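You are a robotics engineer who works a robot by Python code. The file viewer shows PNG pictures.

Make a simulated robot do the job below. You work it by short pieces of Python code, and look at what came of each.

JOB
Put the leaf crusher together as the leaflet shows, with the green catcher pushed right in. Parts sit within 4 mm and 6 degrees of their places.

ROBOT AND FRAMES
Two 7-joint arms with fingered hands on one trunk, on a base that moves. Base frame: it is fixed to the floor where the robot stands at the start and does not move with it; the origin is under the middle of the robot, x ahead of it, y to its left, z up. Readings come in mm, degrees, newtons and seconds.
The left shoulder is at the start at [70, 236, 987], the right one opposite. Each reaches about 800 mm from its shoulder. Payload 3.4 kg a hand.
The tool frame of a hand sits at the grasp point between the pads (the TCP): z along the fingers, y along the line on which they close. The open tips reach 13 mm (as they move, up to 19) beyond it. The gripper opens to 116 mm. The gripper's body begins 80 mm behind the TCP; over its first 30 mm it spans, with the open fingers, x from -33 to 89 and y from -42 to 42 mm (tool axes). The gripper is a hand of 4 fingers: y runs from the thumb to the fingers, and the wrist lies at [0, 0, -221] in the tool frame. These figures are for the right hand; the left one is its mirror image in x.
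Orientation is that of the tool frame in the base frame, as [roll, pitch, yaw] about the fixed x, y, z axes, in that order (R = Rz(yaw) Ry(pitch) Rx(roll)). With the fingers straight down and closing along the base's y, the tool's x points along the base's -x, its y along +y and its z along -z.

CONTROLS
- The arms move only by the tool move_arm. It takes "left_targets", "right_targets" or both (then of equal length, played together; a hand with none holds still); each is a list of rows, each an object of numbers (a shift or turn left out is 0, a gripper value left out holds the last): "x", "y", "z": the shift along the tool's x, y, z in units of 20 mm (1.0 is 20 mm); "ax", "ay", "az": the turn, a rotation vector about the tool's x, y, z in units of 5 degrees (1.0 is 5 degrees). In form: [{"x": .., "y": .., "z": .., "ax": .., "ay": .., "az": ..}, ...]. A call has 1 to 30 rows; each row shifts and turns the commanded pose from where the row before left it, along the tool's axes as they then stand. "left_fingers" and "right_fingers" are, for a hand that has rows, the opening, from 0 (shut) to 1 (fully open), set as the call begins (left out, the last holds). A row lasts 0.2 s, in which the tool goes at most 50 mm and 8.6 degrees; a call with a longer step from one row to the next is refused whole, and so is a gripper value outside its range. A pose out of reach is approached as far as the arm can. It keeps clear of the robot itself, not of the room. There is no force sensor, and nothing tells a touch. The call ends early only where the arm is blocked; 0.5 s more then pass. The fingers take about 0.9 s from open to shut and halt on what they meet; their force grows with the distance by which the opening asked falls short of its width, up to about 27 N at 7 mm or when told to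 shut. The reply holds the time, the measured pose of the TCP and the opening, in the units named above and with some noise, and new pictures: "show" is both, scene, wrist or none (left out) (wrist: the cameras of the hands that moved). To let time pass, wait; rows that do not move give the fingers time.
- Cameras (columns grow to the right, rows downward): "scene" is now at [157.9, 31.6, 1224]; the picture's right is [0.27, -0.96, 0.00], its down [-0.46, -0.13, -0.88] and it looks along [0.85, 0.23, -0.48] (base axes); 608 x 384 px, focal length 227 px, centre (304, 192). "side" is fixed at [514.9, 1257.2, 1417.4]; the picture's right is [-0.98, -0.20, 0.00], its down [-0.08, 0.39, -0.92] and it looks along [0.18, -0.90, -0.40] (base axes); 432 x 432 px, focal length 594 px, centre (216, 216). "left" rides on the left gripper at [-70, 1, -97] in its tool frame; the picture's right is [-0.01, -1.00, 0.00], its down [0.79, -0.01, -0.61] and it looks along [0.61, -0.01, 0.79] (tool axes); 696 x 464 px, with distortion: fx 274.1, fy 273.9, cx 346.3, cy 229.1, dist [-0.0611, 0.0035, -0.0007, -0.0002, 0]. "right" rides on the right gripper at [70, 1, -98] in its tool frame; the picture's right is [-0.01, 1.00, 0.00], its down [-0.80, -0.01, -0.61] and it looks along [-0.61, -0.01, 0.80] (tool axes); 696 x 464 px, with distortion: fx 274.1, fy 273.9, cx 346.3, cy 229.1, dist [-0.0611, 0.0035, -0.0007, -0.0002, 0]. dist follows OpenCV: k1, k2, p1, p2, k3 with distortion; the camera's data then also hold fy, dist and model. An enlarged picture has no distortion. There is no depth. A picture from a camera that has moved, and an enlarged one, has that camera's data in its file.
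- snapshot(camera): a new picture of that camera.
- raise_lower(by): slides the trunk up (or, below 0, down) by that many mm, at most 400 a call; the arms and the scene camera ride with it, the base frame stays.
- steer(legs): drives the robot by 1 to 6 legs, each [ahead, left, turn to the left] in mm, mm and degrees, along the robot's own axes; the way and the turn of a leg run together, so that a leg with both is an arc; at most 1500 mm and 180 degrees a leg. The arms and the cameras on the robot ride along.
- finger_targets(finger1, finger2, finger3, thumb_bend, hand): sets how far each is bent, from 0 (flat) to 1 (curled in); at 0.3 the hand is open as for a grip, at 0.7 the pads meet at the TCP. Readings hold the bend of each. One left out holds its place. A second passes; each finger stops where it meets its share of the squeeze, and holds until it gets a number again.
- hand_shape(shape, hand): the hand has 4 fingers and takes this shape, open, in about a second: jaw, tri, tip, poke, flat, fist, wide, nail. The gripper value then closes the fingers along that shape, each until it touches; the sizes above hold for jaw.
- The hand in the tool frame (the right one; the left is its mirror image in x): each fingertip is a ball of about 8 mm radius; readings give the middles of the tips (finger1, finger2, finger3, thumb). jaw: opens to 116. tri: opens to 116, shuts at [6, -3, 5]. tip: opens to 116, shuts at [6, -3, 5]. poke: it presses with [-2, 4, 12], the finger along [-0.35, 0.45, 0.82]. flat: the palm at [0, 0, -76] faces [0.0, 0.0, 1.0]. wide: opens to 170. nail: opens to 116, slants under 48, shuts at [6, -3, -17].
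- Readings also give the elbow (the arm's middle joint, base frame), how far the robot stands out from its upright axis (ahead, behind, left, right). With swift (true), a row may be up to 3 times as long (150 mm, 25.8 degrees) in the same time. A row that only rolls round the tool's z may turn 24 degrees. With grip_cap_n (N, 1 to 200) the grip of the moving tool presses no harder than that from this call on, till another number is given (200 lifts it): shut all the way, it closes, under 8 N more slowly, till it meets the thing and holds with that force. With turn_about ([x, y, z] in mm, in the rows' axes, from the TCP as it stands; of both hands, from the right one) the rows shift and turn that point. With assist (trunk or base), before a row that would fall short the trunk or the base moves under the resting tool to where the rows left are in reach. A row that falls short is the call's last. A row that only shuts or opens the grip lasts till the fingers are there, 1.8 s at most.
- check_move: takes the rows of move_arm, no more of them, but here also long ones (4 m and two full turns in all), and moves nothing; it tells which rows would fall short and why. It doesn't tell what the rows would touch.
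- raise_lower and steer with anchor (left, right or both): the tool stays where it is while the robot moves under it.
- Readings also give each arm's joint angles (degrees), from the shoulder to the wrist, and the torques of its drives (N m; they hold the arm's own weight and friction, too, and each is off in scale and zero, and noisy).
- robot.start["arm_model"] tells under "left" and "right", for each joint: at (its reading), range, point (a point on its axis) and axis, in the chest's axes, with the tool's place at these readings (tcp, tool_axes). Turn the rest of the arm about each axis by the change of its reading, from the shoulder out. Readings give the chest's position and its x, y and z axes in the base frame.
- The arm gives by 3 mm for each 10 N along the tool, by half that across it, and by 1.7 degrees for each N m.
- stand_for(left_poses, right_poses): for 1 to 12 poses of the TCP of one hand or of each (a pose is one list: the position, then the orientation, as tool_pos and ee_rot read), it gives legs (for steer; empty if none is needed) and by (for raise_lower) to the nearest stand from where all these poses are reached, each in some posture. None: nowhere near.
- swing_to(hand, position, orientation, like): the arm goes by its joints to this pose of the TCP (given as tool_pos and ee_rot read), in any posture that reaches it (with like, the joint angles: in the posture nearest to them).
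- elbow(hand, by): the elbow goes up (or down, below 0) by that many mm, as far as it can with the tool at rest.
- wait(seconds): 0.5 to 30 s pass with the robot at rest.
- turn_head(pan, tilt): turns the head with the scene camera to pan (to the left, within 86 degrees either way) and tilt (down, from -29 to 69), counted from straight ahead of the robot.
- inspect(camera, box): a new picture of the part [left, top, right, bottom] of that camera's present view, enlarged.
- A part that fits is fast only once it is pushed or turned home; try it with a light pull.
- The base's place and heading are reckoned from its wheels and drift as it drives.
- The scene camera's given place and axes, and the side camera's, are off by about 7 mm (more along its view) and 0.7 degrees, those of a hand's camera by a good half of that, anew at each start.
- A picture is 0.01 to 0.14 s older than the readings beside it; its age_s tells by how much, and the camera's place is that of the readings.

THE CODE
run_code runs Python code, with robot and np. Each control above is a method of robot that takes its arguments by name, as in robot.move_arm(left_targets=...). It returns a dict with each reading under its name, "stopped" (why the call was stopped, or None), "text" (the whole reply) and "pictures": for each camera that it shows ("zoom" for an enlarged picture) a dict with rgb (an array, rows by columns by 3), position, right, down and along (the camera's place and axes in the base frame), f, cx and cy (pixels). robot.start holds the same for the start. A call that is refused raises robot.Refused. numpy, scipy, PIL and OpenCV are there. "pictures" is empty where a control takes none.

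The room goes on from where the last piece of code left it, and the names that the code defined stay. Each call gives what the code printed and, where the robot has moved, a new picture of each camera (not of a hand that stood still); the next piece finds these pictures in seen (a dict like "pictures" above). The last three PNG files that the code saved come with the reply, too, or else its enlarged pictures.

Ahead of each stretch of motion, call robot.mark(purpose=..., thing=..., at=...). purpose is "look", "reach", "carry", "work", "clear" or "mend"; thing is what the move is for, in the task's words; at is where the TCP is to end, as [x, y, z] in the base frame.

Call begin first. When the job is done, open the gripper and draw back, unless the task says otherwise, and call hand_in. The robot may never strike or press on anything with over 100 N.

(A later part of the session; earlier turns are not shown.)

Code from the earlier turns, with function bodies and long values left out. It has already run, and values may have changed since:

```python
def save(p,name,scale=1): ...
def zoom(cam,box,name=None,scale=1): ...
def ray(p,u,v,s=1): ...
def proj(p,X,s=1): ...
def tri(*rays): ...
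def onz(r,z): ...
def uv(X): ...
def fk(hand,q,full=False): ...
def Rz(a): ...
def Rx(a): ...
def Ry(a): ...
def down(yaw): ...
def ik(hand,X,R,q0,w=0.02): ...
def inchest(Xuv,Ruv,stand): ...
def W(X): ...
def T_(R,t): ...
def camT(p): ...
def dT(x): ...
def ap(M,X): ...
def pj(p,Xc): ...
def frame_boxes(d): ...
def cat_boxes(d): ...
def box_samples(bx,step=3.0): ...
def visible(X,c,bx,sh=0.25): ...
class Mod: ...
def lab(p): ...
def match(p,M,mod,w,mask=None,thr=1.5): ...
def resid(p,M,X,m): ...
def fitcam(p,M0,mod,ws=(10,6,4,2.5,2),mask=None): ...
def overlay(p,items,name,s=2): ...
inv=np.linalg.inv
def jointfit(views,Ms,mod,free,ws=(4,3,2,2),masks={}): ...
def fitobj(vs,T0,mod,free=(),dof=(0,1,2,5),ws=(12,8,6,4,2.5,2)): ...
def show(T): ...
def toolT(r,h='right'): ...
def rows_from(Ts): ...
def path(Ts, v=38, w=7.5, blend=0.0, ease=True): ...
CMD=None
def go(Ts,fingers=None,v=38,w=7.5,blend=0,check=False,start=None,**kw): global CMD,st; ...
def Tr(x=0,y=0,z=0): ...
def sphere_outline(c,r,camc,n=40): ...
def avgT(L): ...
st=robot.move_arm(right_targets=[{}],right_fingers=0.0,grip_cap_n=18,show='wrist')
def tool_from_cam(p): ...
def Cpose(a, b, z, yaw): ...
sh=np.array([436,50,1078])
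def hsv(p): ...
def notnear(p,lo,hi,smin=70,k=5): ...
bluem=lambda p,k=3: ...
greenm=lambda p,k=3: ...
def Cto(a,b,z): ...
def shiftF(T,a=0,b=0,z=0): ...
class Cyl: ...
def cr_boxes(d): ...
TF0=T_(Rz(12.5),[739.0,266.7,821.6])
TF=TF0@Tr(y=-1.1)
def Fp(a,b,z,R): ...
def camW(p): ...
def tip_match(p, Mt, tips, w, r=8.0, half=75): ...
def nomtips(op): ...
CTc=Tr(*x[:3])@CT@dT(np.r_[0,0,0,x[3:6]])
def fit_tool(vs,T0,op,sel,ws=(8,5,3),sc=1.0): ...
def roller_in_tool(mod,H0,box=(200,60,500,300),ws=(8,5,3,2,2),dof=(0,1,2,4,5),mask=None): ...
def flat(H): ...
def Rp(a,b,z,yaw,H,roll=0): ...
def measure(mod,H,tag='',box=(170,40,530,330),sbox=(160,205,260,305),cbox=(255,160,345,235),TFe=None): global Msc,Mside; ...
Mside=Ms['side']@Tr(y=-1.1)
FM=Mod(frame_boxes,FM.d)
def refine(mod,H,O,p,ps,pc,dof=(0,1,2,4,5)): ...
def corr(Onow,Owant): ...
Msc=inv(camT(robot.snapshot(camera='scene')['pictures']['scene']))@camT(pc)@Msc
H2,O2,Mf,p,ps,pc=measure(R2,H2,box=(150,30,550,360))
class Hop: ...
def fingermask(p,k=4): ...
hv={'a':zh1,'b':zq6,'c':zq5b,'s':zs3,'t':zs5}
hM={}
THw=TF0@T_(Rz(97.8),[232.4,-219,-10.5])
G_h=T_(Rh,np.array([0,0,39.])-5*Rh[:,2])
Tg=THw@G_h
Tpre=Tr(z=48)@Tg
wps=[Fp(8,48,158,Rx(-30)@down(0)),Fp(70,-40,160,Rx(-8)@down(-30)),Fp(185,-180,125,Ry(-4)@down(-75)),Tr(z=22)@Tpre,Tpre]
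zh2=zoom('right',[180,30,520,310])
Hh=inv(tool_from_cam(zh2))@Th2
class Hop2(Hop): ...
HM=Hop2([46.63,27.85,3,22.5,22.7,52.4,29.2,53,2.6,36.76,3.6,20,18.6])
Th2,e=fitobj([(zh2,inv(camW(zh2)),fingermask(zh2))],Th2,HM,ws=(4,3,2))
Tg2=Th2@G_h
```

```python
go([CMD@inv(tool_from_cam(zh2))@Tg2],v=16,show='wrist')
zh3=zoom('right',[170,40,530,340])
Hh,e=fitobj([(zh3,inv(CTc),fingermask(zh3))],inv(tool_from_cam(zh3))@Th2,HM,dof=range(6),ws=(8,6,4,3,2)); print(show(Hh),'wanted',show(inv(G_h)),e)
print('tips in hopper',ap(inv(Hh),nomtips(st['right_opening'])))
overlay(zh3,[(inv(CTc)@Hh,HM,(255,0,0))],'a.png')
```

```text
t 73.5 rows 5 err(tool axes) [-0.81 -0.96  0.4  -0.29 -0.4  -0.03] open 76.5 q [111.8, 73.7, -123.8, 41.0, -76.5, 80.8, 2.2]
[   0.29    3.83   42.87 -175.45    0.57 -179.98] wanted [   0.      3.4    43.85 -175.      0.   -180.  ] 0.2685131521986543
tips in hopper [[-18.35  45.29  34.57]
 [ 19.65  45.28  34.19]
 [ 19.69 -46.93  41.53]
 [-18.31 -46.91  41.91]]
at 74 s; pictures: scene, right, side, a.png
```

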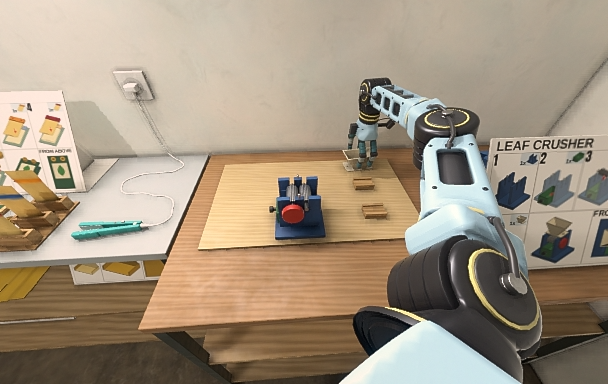

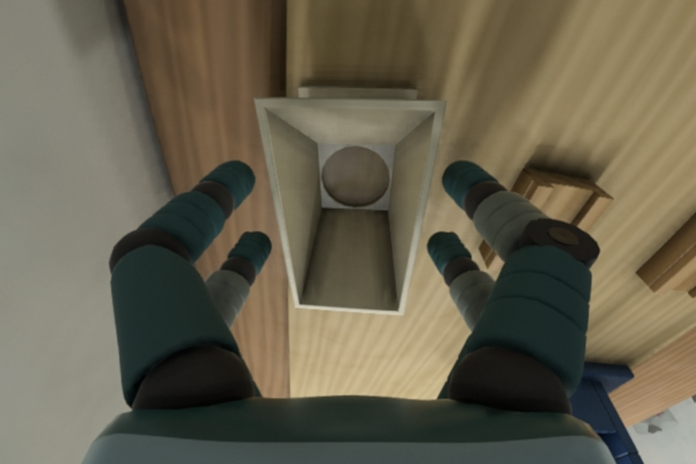

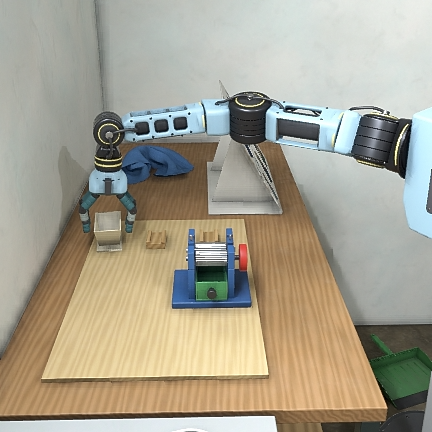

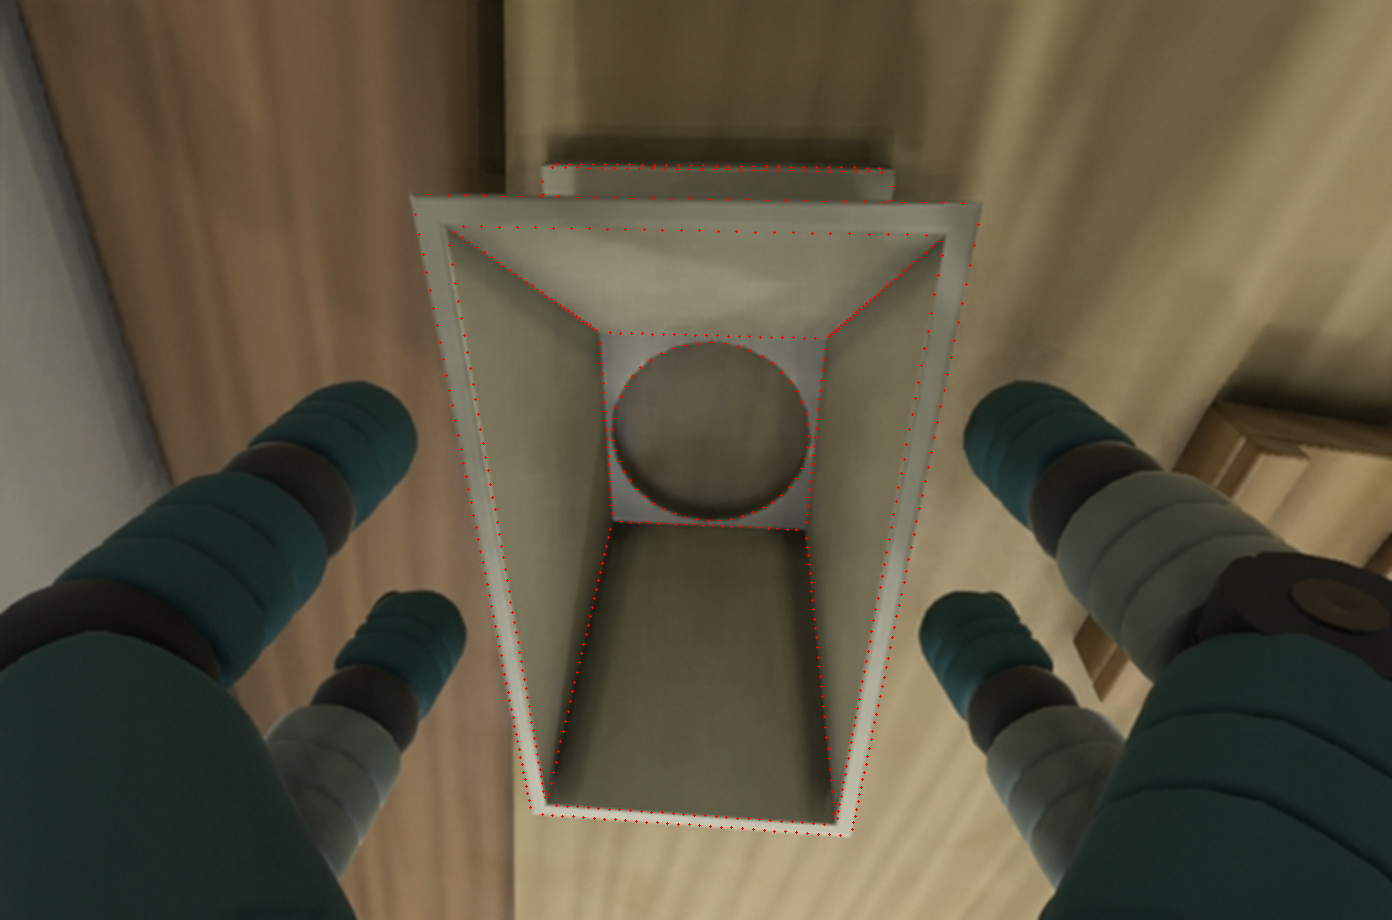

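```python
go([CMD],fingers=0.0,grip_cap_n=16,show='wrist')
print(st['right_fingertips'])
zh4=zoom('right',[170,40,530,340])
Hh,e=fitobj([(zh4,inv(CTc),fingermask(zh4))],Hh,HM,dof=range(6),ws=(14,10,8,6,4,3,2)); print(show(Hh),e, 'world',show(inv(TF0)@tool_from_cam(zh4)@Hh))
overlay(zh4,[(inv(CTc)@Hh,HM,(255,0,0))],'a.png')
def Hp(a,b,z,yaw): return TF@T_(Rz(yaw),[a,b,z])@inv(Hh)
wps=[shiftF(CMD,-4,0,40),Hp(165,-160,105,115),Hp(50,-40,142,165),Hp(0,0,138,180),Hp(0,0.5,120,180)]
cor2=np.array([[a,b,0] for a in (-46.5,46.5) for b in (-28,28)])
for T in path([CMD]+wps,blend=0.8,v=34):
    Q=ap(inv(TF)@T@Hh,cor2); print(show(inv(TF)@T@Hh).round(),'min a',Q[:,0].min().round(),'max b',Q[:,1].max().round(),'wrist',np.linalg.norm(ap(T,[0,0,-221])-sh).round())
go(wps+[Hp(0,0,97,180)],blend=0.8,v=34,check=True)
```

```text
t 75.2 rows 1 err(tool axes) [-0.94 -0.88  0.59 -0.29 -0.4  -0.03] open 49.4 q [111.7, 73.6, -123.8, 41.0, -76.4, 80.8, 2.2]
[[18.4, 34.1, 5.3], [-19.0, 34.0, 5.4], [-19.2, -32.0, 5.1], [18.8, -31.8, 3.9]]
[   0.67    3.75   42.19 -176.19    0.4  -179.84] 0.2732939435031386 world [ 233.96 -220.17  -10.14   -0.87   -0.6    97.91]
[ 235. -220.   -9.   -1.   -0.   98.] min a 201.0 max b -170.0 wrist 563.0
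[ 233. -220.    2.   -1.   -0.   98.] min a 199.0 max b -170.0 wrist 562.0
[ 228. -217.   25.   -1.   -0.   99.] min a 194.0 max b -167.0 wrist 557.0
[ 214. -204.   50.   -1.   -0.  102.] min a 176.0 max b -153.0 wrist 545.0
[ 195. -187.   71.   -1.   -0.  107.] min a 154.0 max b -134.0 wrist 529.0
[ 176. -170.   92.   -0.   -0.  112.] min a 132.0 max b -116.0 wrist 514.0
[ 158. -153.  106.   -0.   -0.  118.] min a 112.0 max b -99.0 wrist 501.0
[ 141. -135.  113.    0.    0.  125.] min a 92.0 max b -81.0 wrist 486.0
[ 125. -118.  118.    0.    0.  132.] min a 73.0 max b -65.0 wrist 473.0
[ 108. -101.  123.    0.    0.  140.] min a 55.0 max b -49.0 wrist 460.0
[ 92. -83. 129.   0.   0. 147.] min a 37.0 max b -35.0 wrist 449.0
[ 75. -66. 134.   0.   0. 154.] min a 21.0 max b -21.0 wrist 438.0
[ 58. -49. 139.   0.   0. 161.] min a 5.0 max b -7.0 wrist 428.0
[ 38. -30. 141.   0.   0. 169.] min a -13.0 max b 6.0 wrist 416.0
[ 14. -12. 138.   0.   0. 176.] min a -34.0 max b 20.0 wrist 400.0
[  3.  -2. 128.   0.   0. 179.] min a -44.0 max b 26.0 wrist 390.0
[  0.   0. 120.   0.   0. 180.] min a -46.0 max b 28.0 wrist 386.0
17 every row is in reach
right fingertips at the last pose, as now bent (base frame): [[764.0, 238.0, 954.0], [727.0, 230.0, 954.0], [712.0, 294.0, 958.0], [749.0, 302.0, 959.0]]
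at 75 s; pictures: scene, right, side, a.png
```

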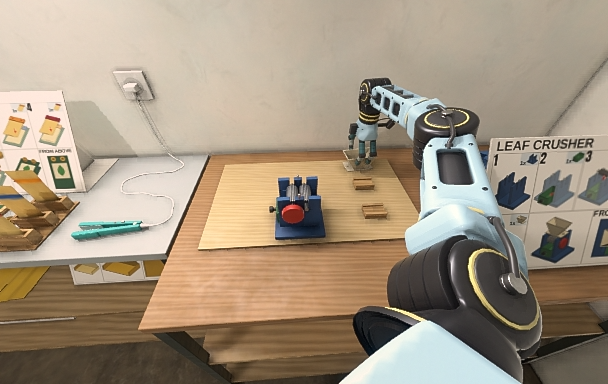

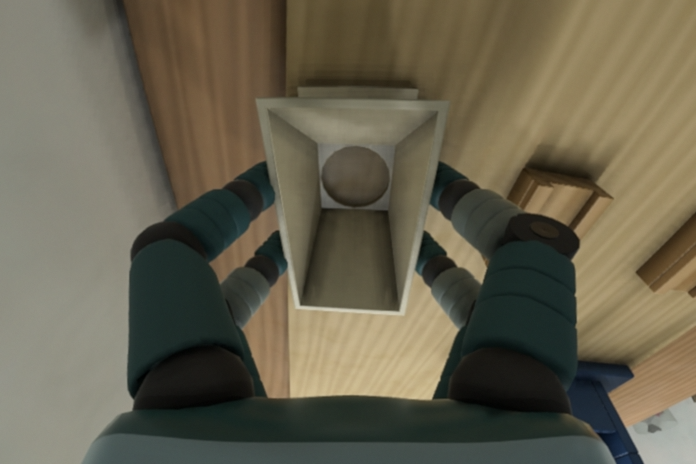

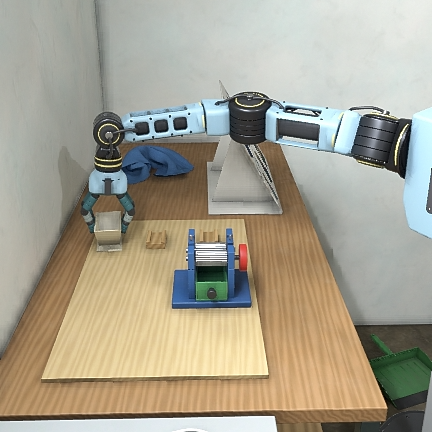

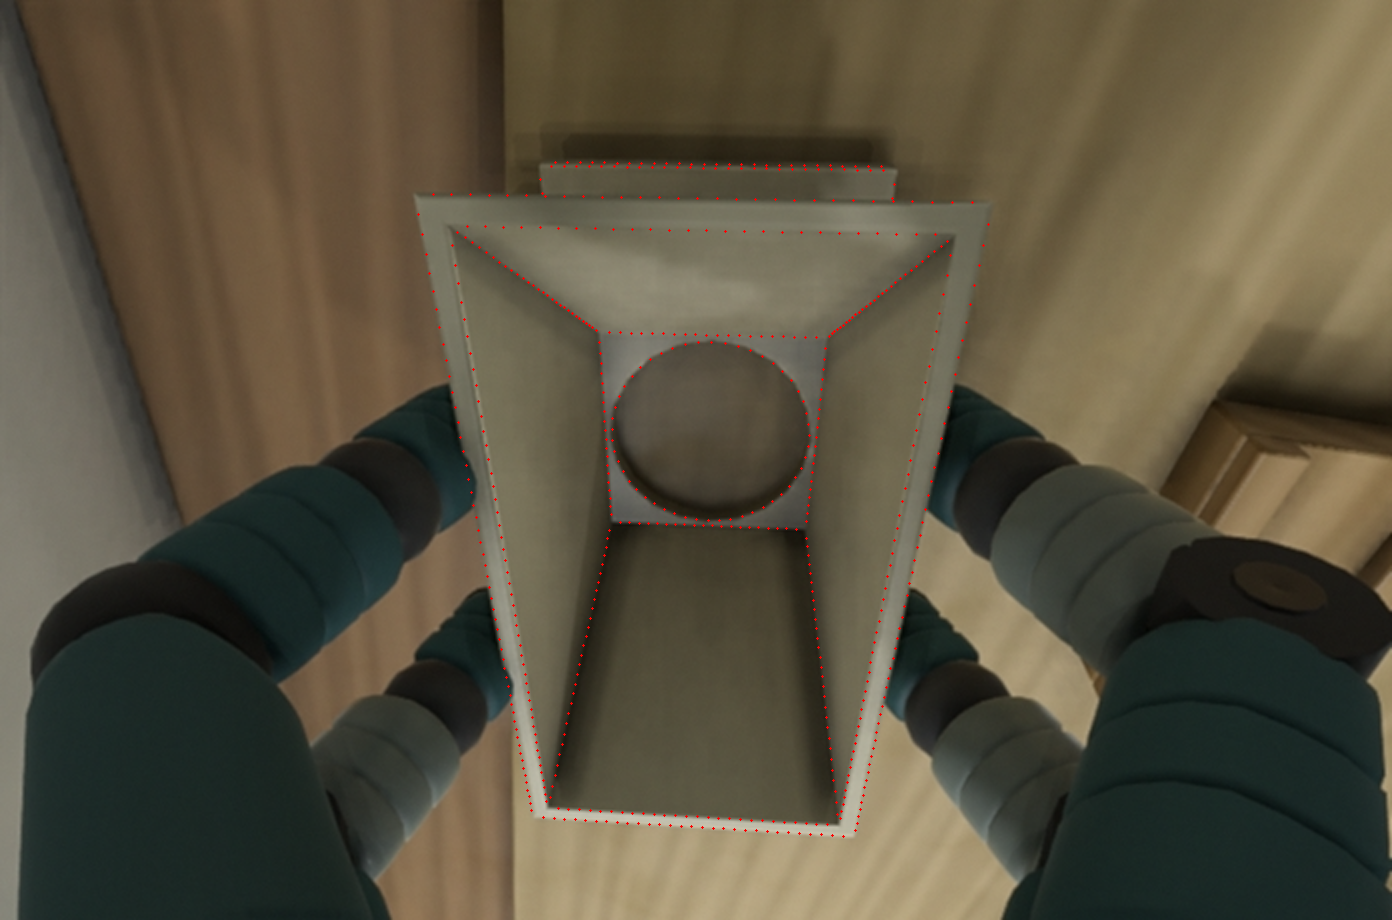

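```python
robot.mark(purpose='carry',thing='hopper',at=Hp(0,0,97.3,180)[:3,3].round().tolist())
go(wps,blend=0.8,v=34,show='wrist')
Msc=inv(camT(robot.snapshot(camera='scene')['pictures']['scene']))@camT(pc)@Msc
def pins(z0=97.3,z1=109.5,r=2.9):
    a=np.linspace(0,2*np.pi,16,endpoint=False)
    return np.concatenate([np.c_[s*36.8+rr*np.cos(a),rr*np.sin(a),0*a+z] for s in (-1,1) for z,rr in ((z0,r),(z1,r*.6))])
def mh(H):
    global Msc,Mside
    p=zoom('right',[150,10,550,340])
    H,e=fitobj([(p,inv(CTc),fingermask(p))],H,HM,dof=range(6),ws=(12,8,5,3,2,2))
    Mw=inv(camW(p)); Tf,e2=fitobj([(p,Mw,bluem(p,2))],TF,FM,ws=(14,10,6,4,3,2)); Oh=inv(Tf)@camW(p)@inv(CTc)@H
    print('in tool',show(H),round(e,2)); print('hand',show(Oh),'frame',show(inv(TF)@Tf),round(e2,2))
    ps=zoom('side',[160,190,260,290]); pc=zoom('scene',[255,155,345,230])
    Msc,e,n=fitcam(pc,Msc,FM,ws=(5,3,2,2),mask=bluem(pc)); Mside,e,n=fitcam(ps,Mside,FM,ws=(4,3,2,2),mask=bluem(ps))
    Os,e=fitobj([(ps,Mside,fingermask(ps,2)),(pc,Msc,fingermask(pc,2))],Oh,HM,dof=range(6),ws=(5,4,3,2,2)); print('static',show(Os),round(e,2))
    overlay(p,[(inv(CTc)@H,HM,(255,255,0)),(Mw@Tf,FM,(255,0,0))],'a.png')
    overlay(ps,[(Mside@Os,HM,(255,0,0)),(Mside,pins(),(0,255,0))],'b.png')
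    overlay(pc,[(Msc@Os,HM,(255,0,0)),(Msc,pins(),(0,255,0))],'c.png')
    return H,Oh,Os,p,ps,pc
Hh,Oh,Os,p,ps,pc=mh(Hh)
```

```text
t 78.9 rows 16 err(tool axes) [-0.44 -1.6  -1.16  0.09  0.18 -0.07] open 49.7 q [135.5, 80.5, -114.4, 109.3, -76.3, 102.9, -16.0]
in tool [   1.      3.57   41.91 -176.14    0.06 -179.8 ] 0.26
hand [  0.52  -0.17 119.94  -0.04   0.43 179.44] frame [-0.95  1.55  2.38  0.    0.    0.61] 0.19
static [ -0.81   0.34 119.17  -0.31   0.85 179.46] 0.48
at 79 s; pictures: scene, right, side, a.png, b.png, c.png
```

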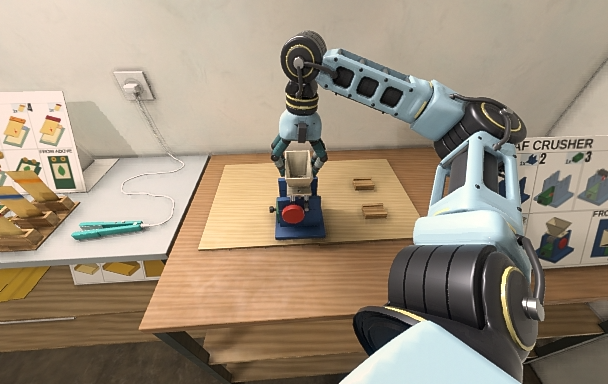

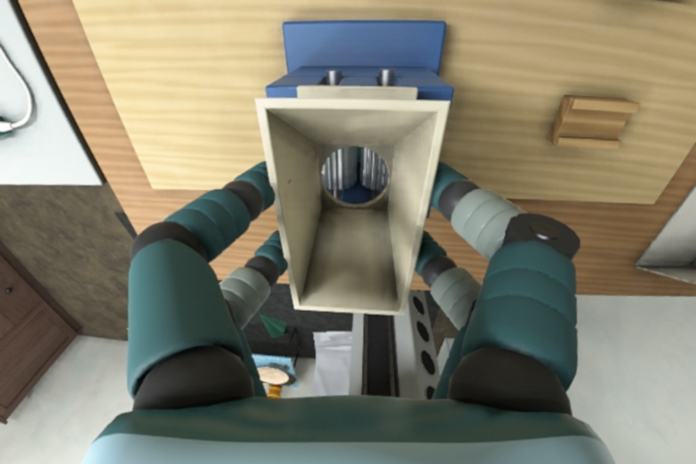

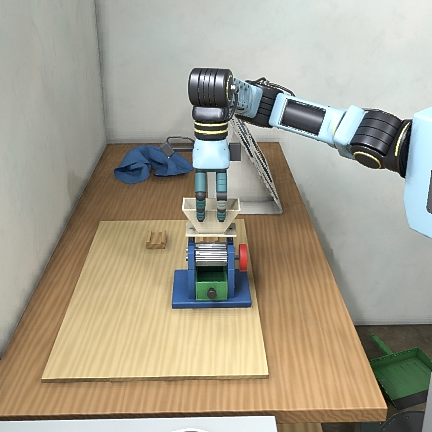

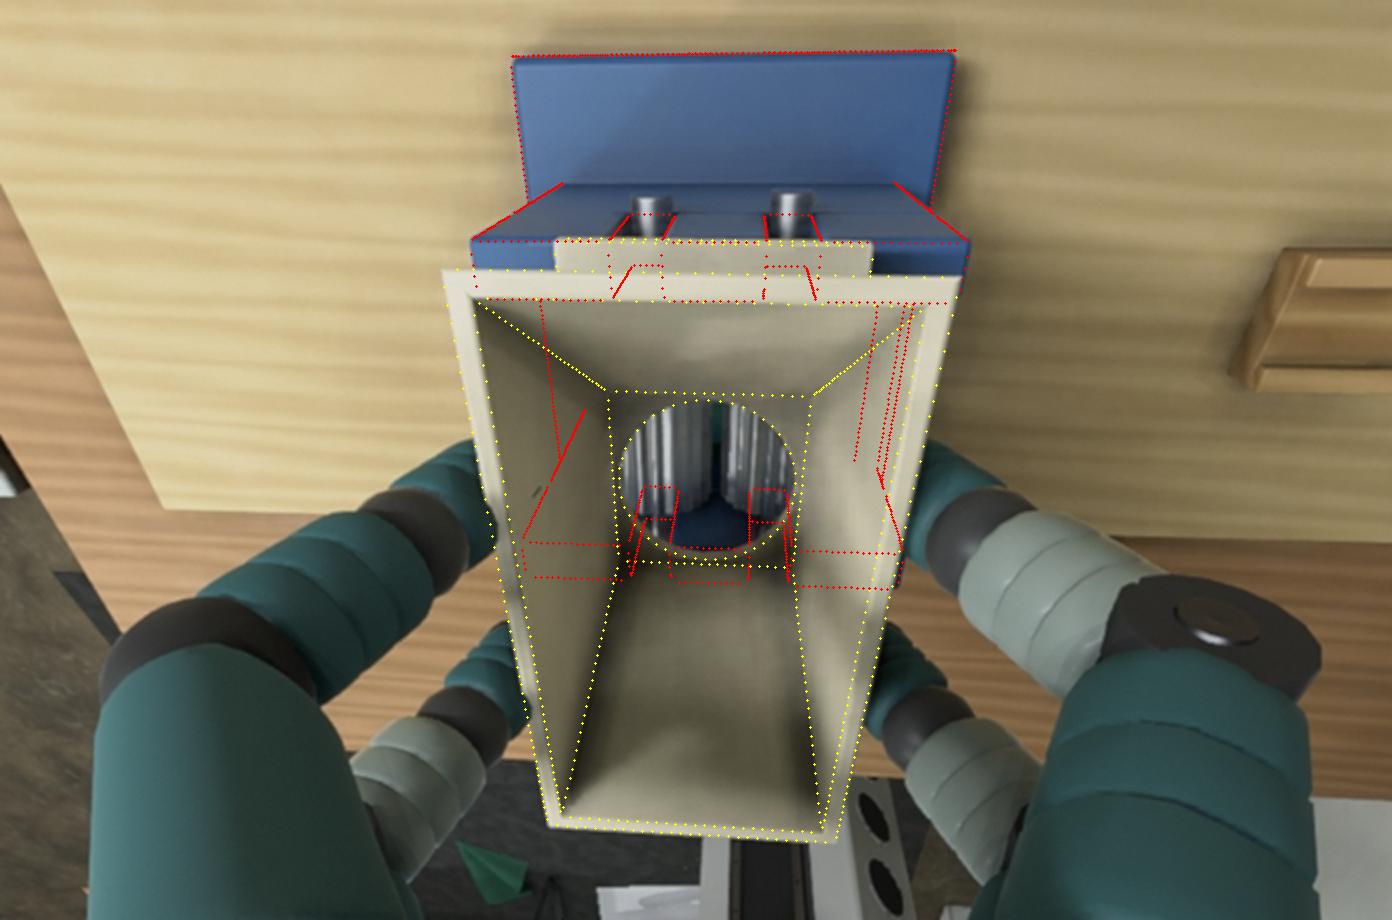

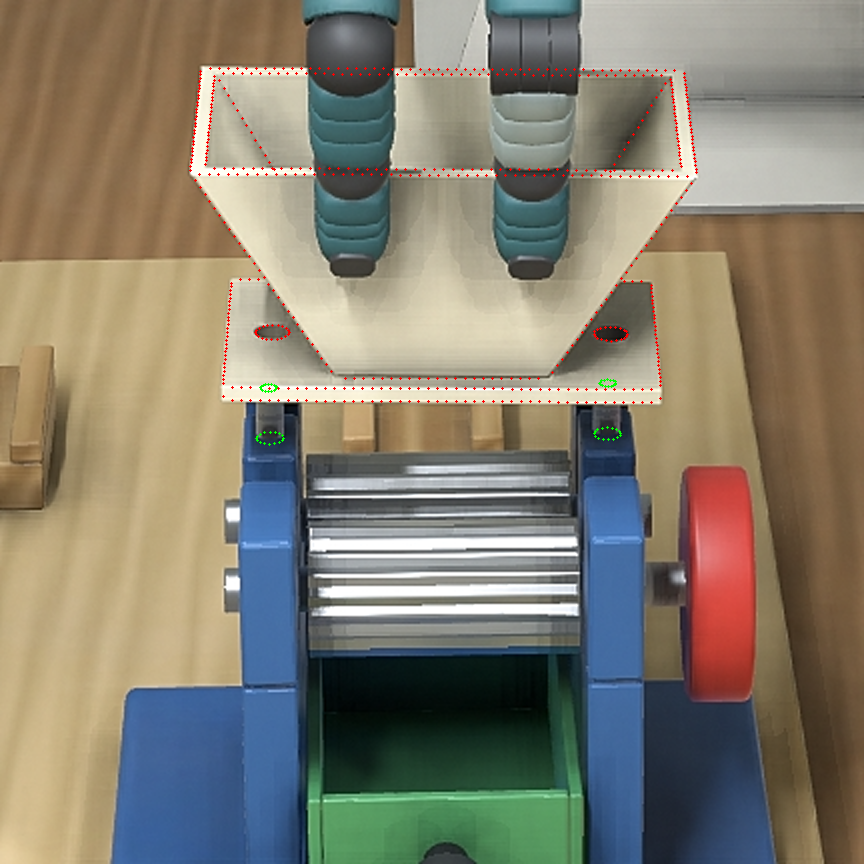

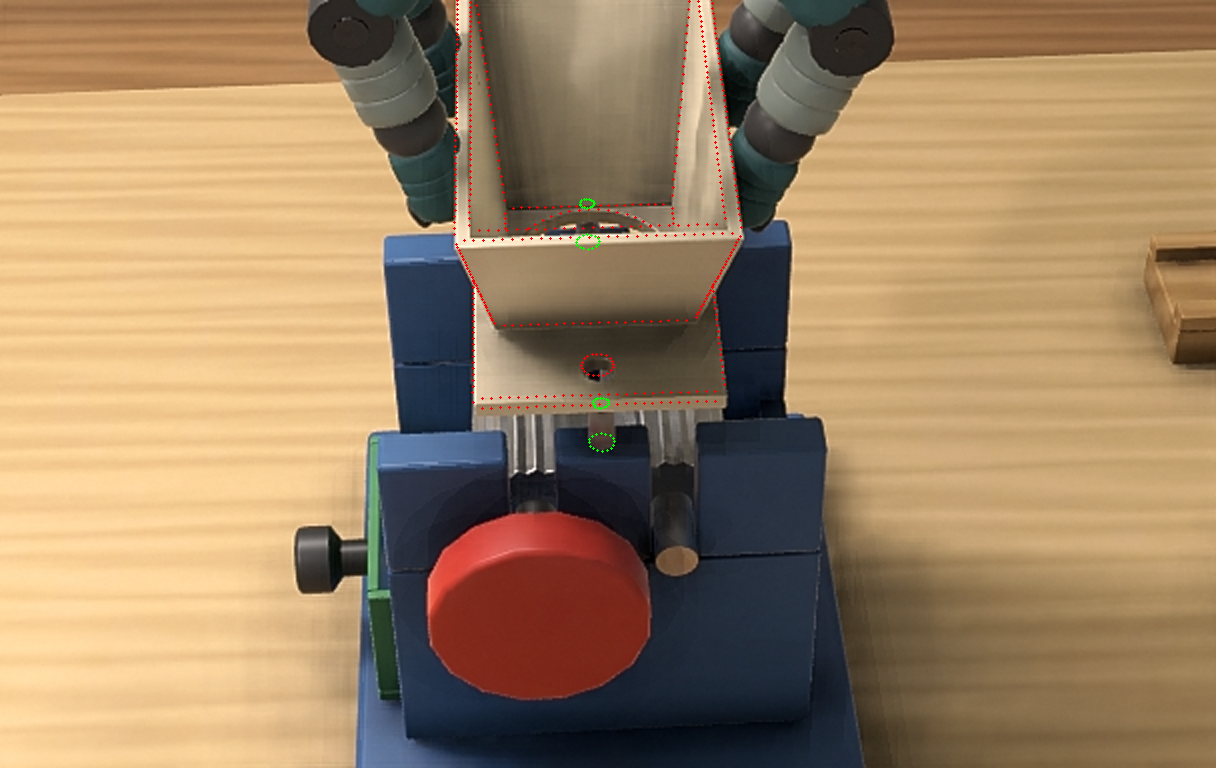

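```python
On=T_(Rz(179.45)@Ry(0.65)@Rx(-0.15),[-0.7,0.15,118.7])
go([corr(On,T_(Rz(180),[0,0,111]))],v=4,show='wrist')
Hh,Oh,Os,p,ps,pc=mh(Hh)
```

```text
t 80.3 rows 4 err(tool axes) [-0.57  0.47 -0.79  0.34  0.14 -0.02] open 49.7 q [134.4, 81.1, -114.8, 109.4, -76.6, 101.9, -16.9]
in tool [   1.24    3.57   41.83 -176.15   -0.12 -179.81] 0.29
hand [   0.77   -0.6   111.03   -0.09    0.   -179.98] frame [-0.84  1.99  1.92  0.    0.    0.56] 0.12
static [  -0.61   -0.11  109.34   -0.22    0.69 -179.77] 0.47
at 80 s; pictures: scene, right, side, a.png, b.png, c.png
```

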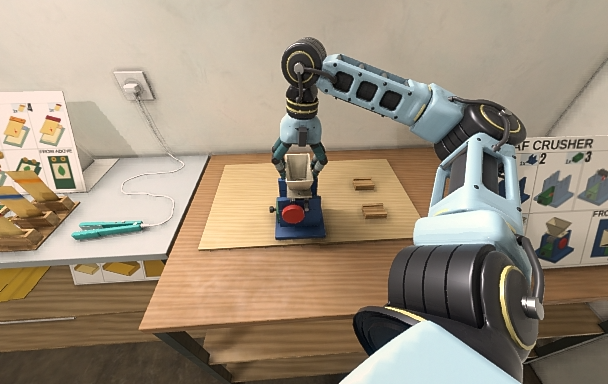

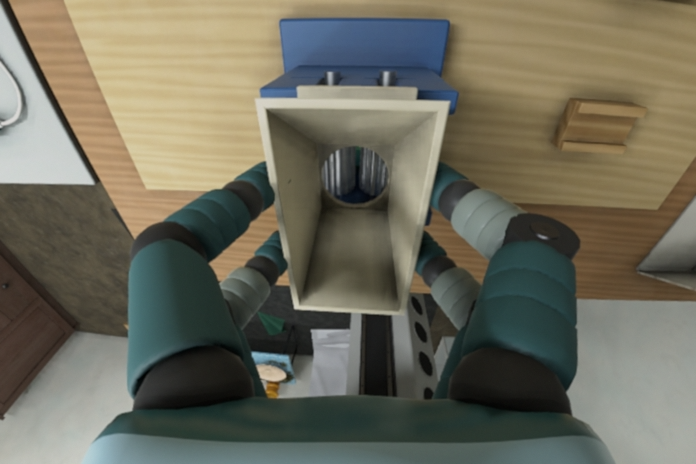

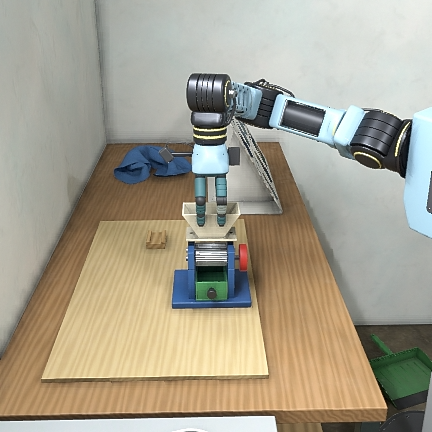

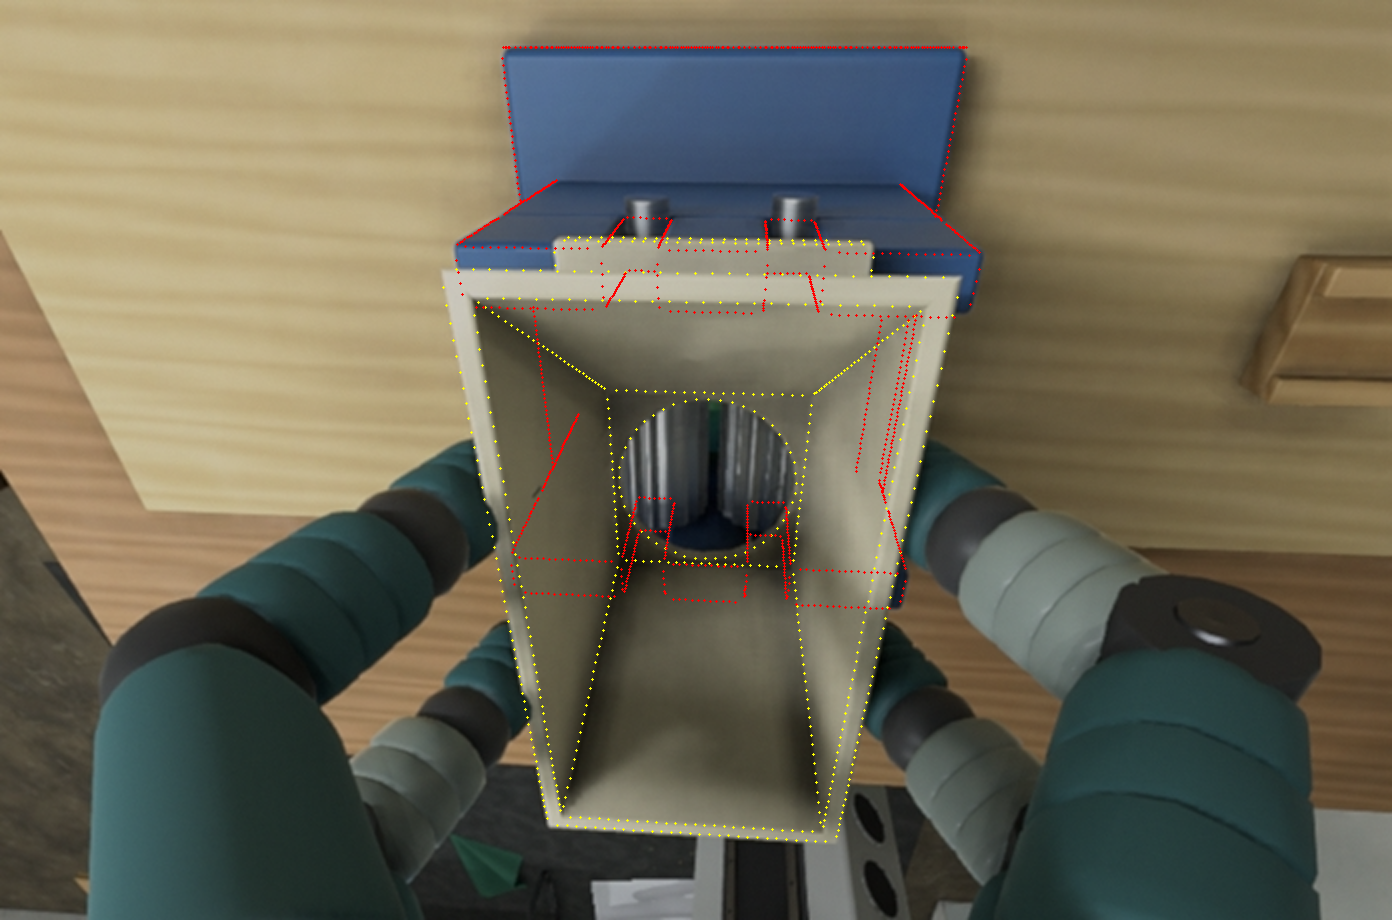

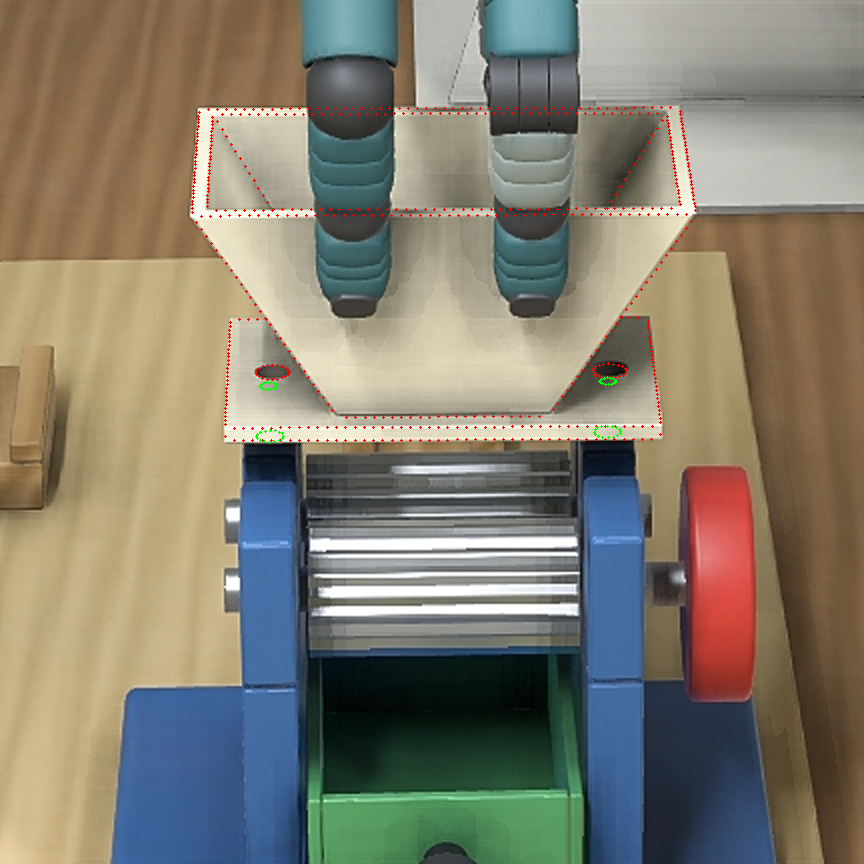

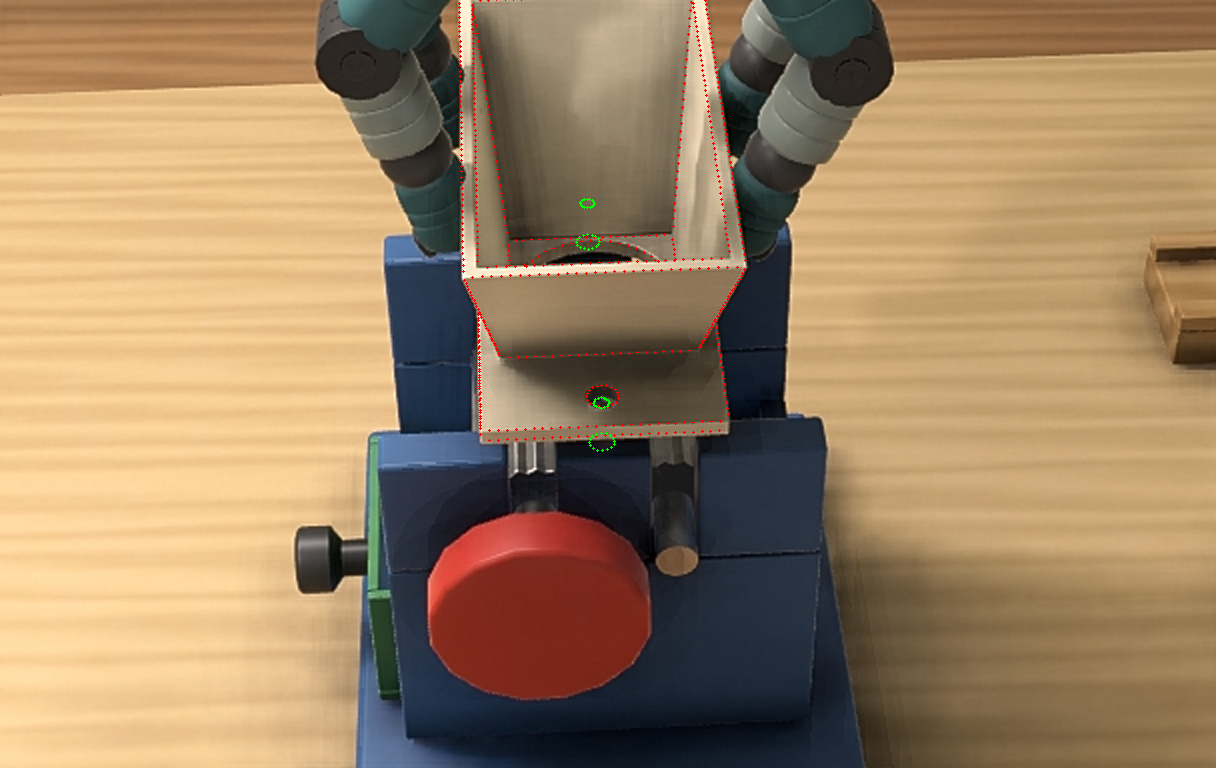

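```python
go([shiftF(CMD,0.5,0.2,-2),shiftF(CMD,0.5,0.2,-13)],v=3,show='wrist')
Hh,Oh,Os,p,ps,pc=mh(Hh)
print(st['right_joint torques'])
```

```text
t 82.1 rows 7 err(tool axes) [-0.56 -1.61 -1.36  0.34  0.14 -0.02] open 49.7 q [133.0, 81.7, -115.2, 110.0, -77.7, 100.5, -17.2]
in tool [   0.99    3.59   41.47 -175.87    0.29 -179.79] 0.33
hand [   1.11   -0.1    99.74    0.24   -0.36 -180.  ] frame [-0.48  0.91  1.89  0.    0.    0.59] 0.18
static [  -0.06    0.24   98.8    -0.14    0.36 -179.7 ] 0.48
[5.15, -4.45, 4.01, -0.77, 0.04, 0.1, -0.07]
at 82 s; pictures: scene, right, side, a.png, b.png, c.png
```

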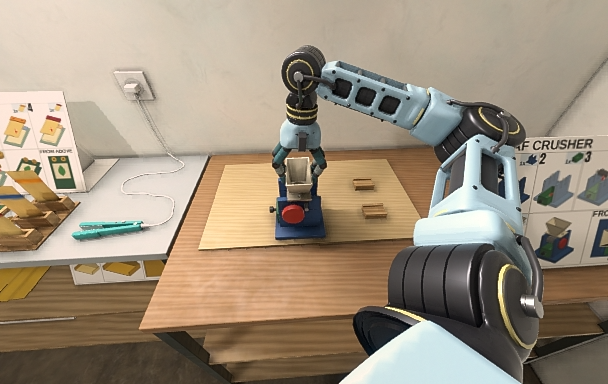

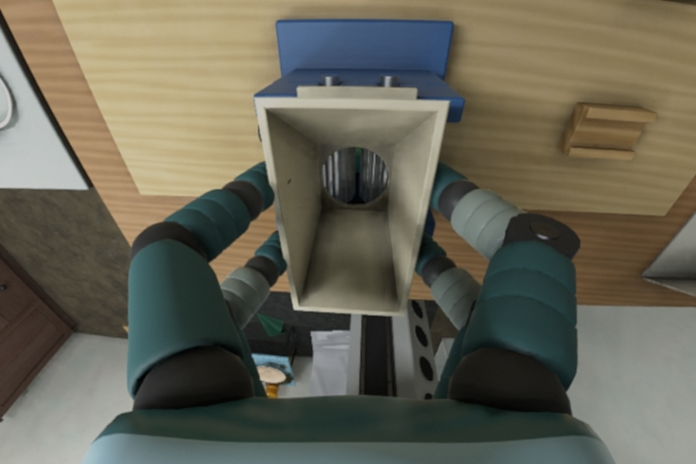

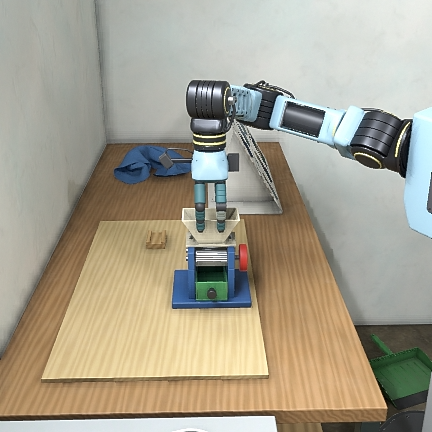

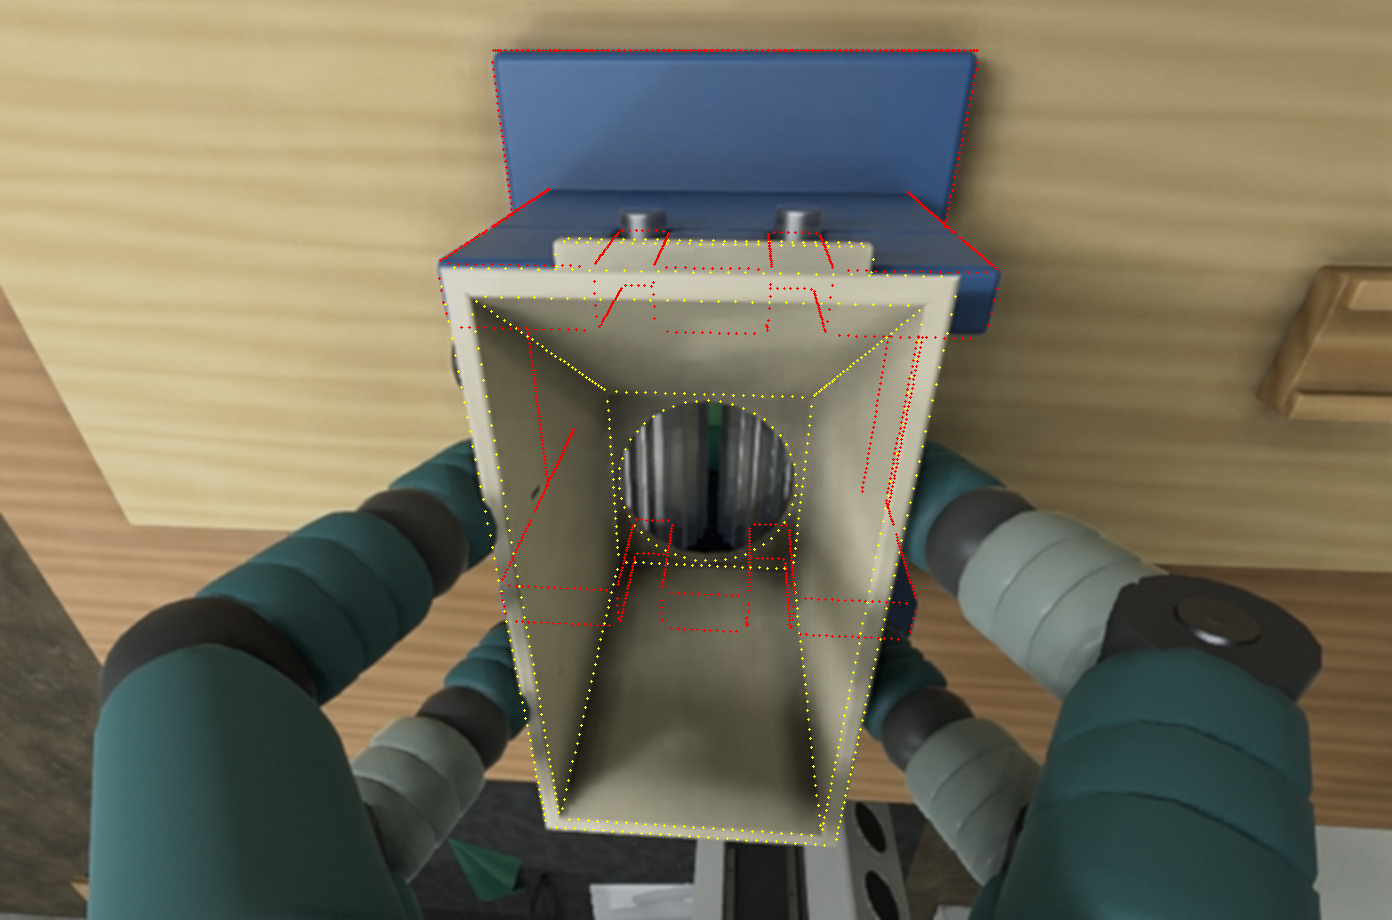

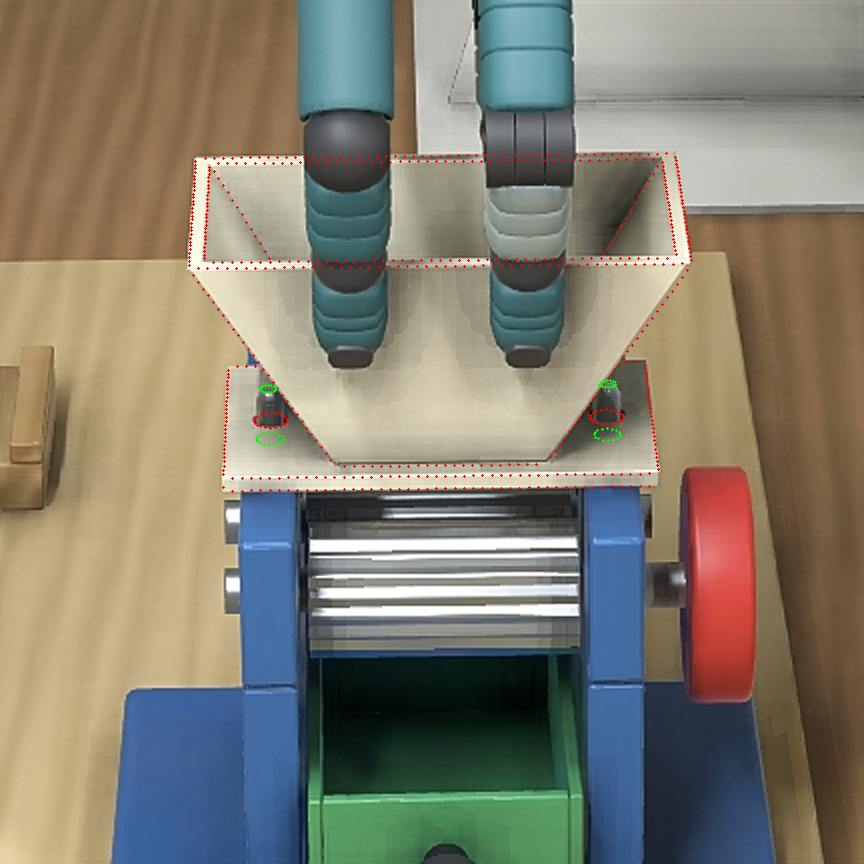

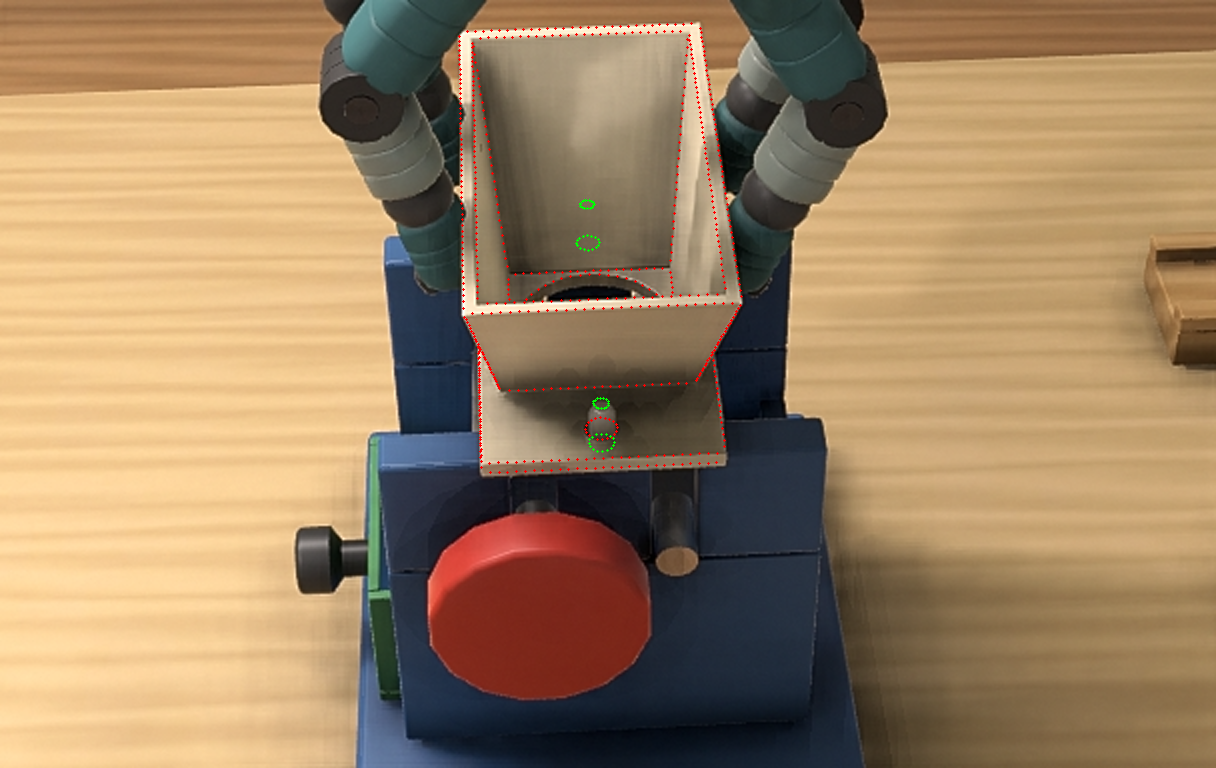

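```python
robot.mark(purpose='work',thing='hopper',at=shiftF(CMD,0,0,-1.5)[:3,3].round().tolist())
go([shiftF(CMD,0,0,-3)],v=1.2,show='wrist')
Hh,Oh,Os,p,ps,pc=mh(Hh)
print(st['right_joint torques'])
zz=zoom('scene',[275,180,325,215],'c.png',2)
```

```text
t 83.2 rows 5 err(tool axes) [-0.63 -1.49 -3.97  0.24  0.24 -0.03] open 49.5 q [132.9, 81.9, -115.1, 110.0, -77.8, 100.4, -17.3]
in tool [   2.68    2.44   37.49 -178.26   -0.35 -179.13] 0.39
hand [  2.79   0.54 103.54  -2.21   0.3  179.23] frame [-0.51  0.83  1.77  0.    0.    0.65] 0.2
static [  2.37   2.56 101.73  -4.28  -0.36 178.11] 0.47
[2.91, -5.18, 2.06, -0.47, 0.28, 0.05, 0.05]
at 83 s; pictures: scene, side, a.png, b.png, c.png
```

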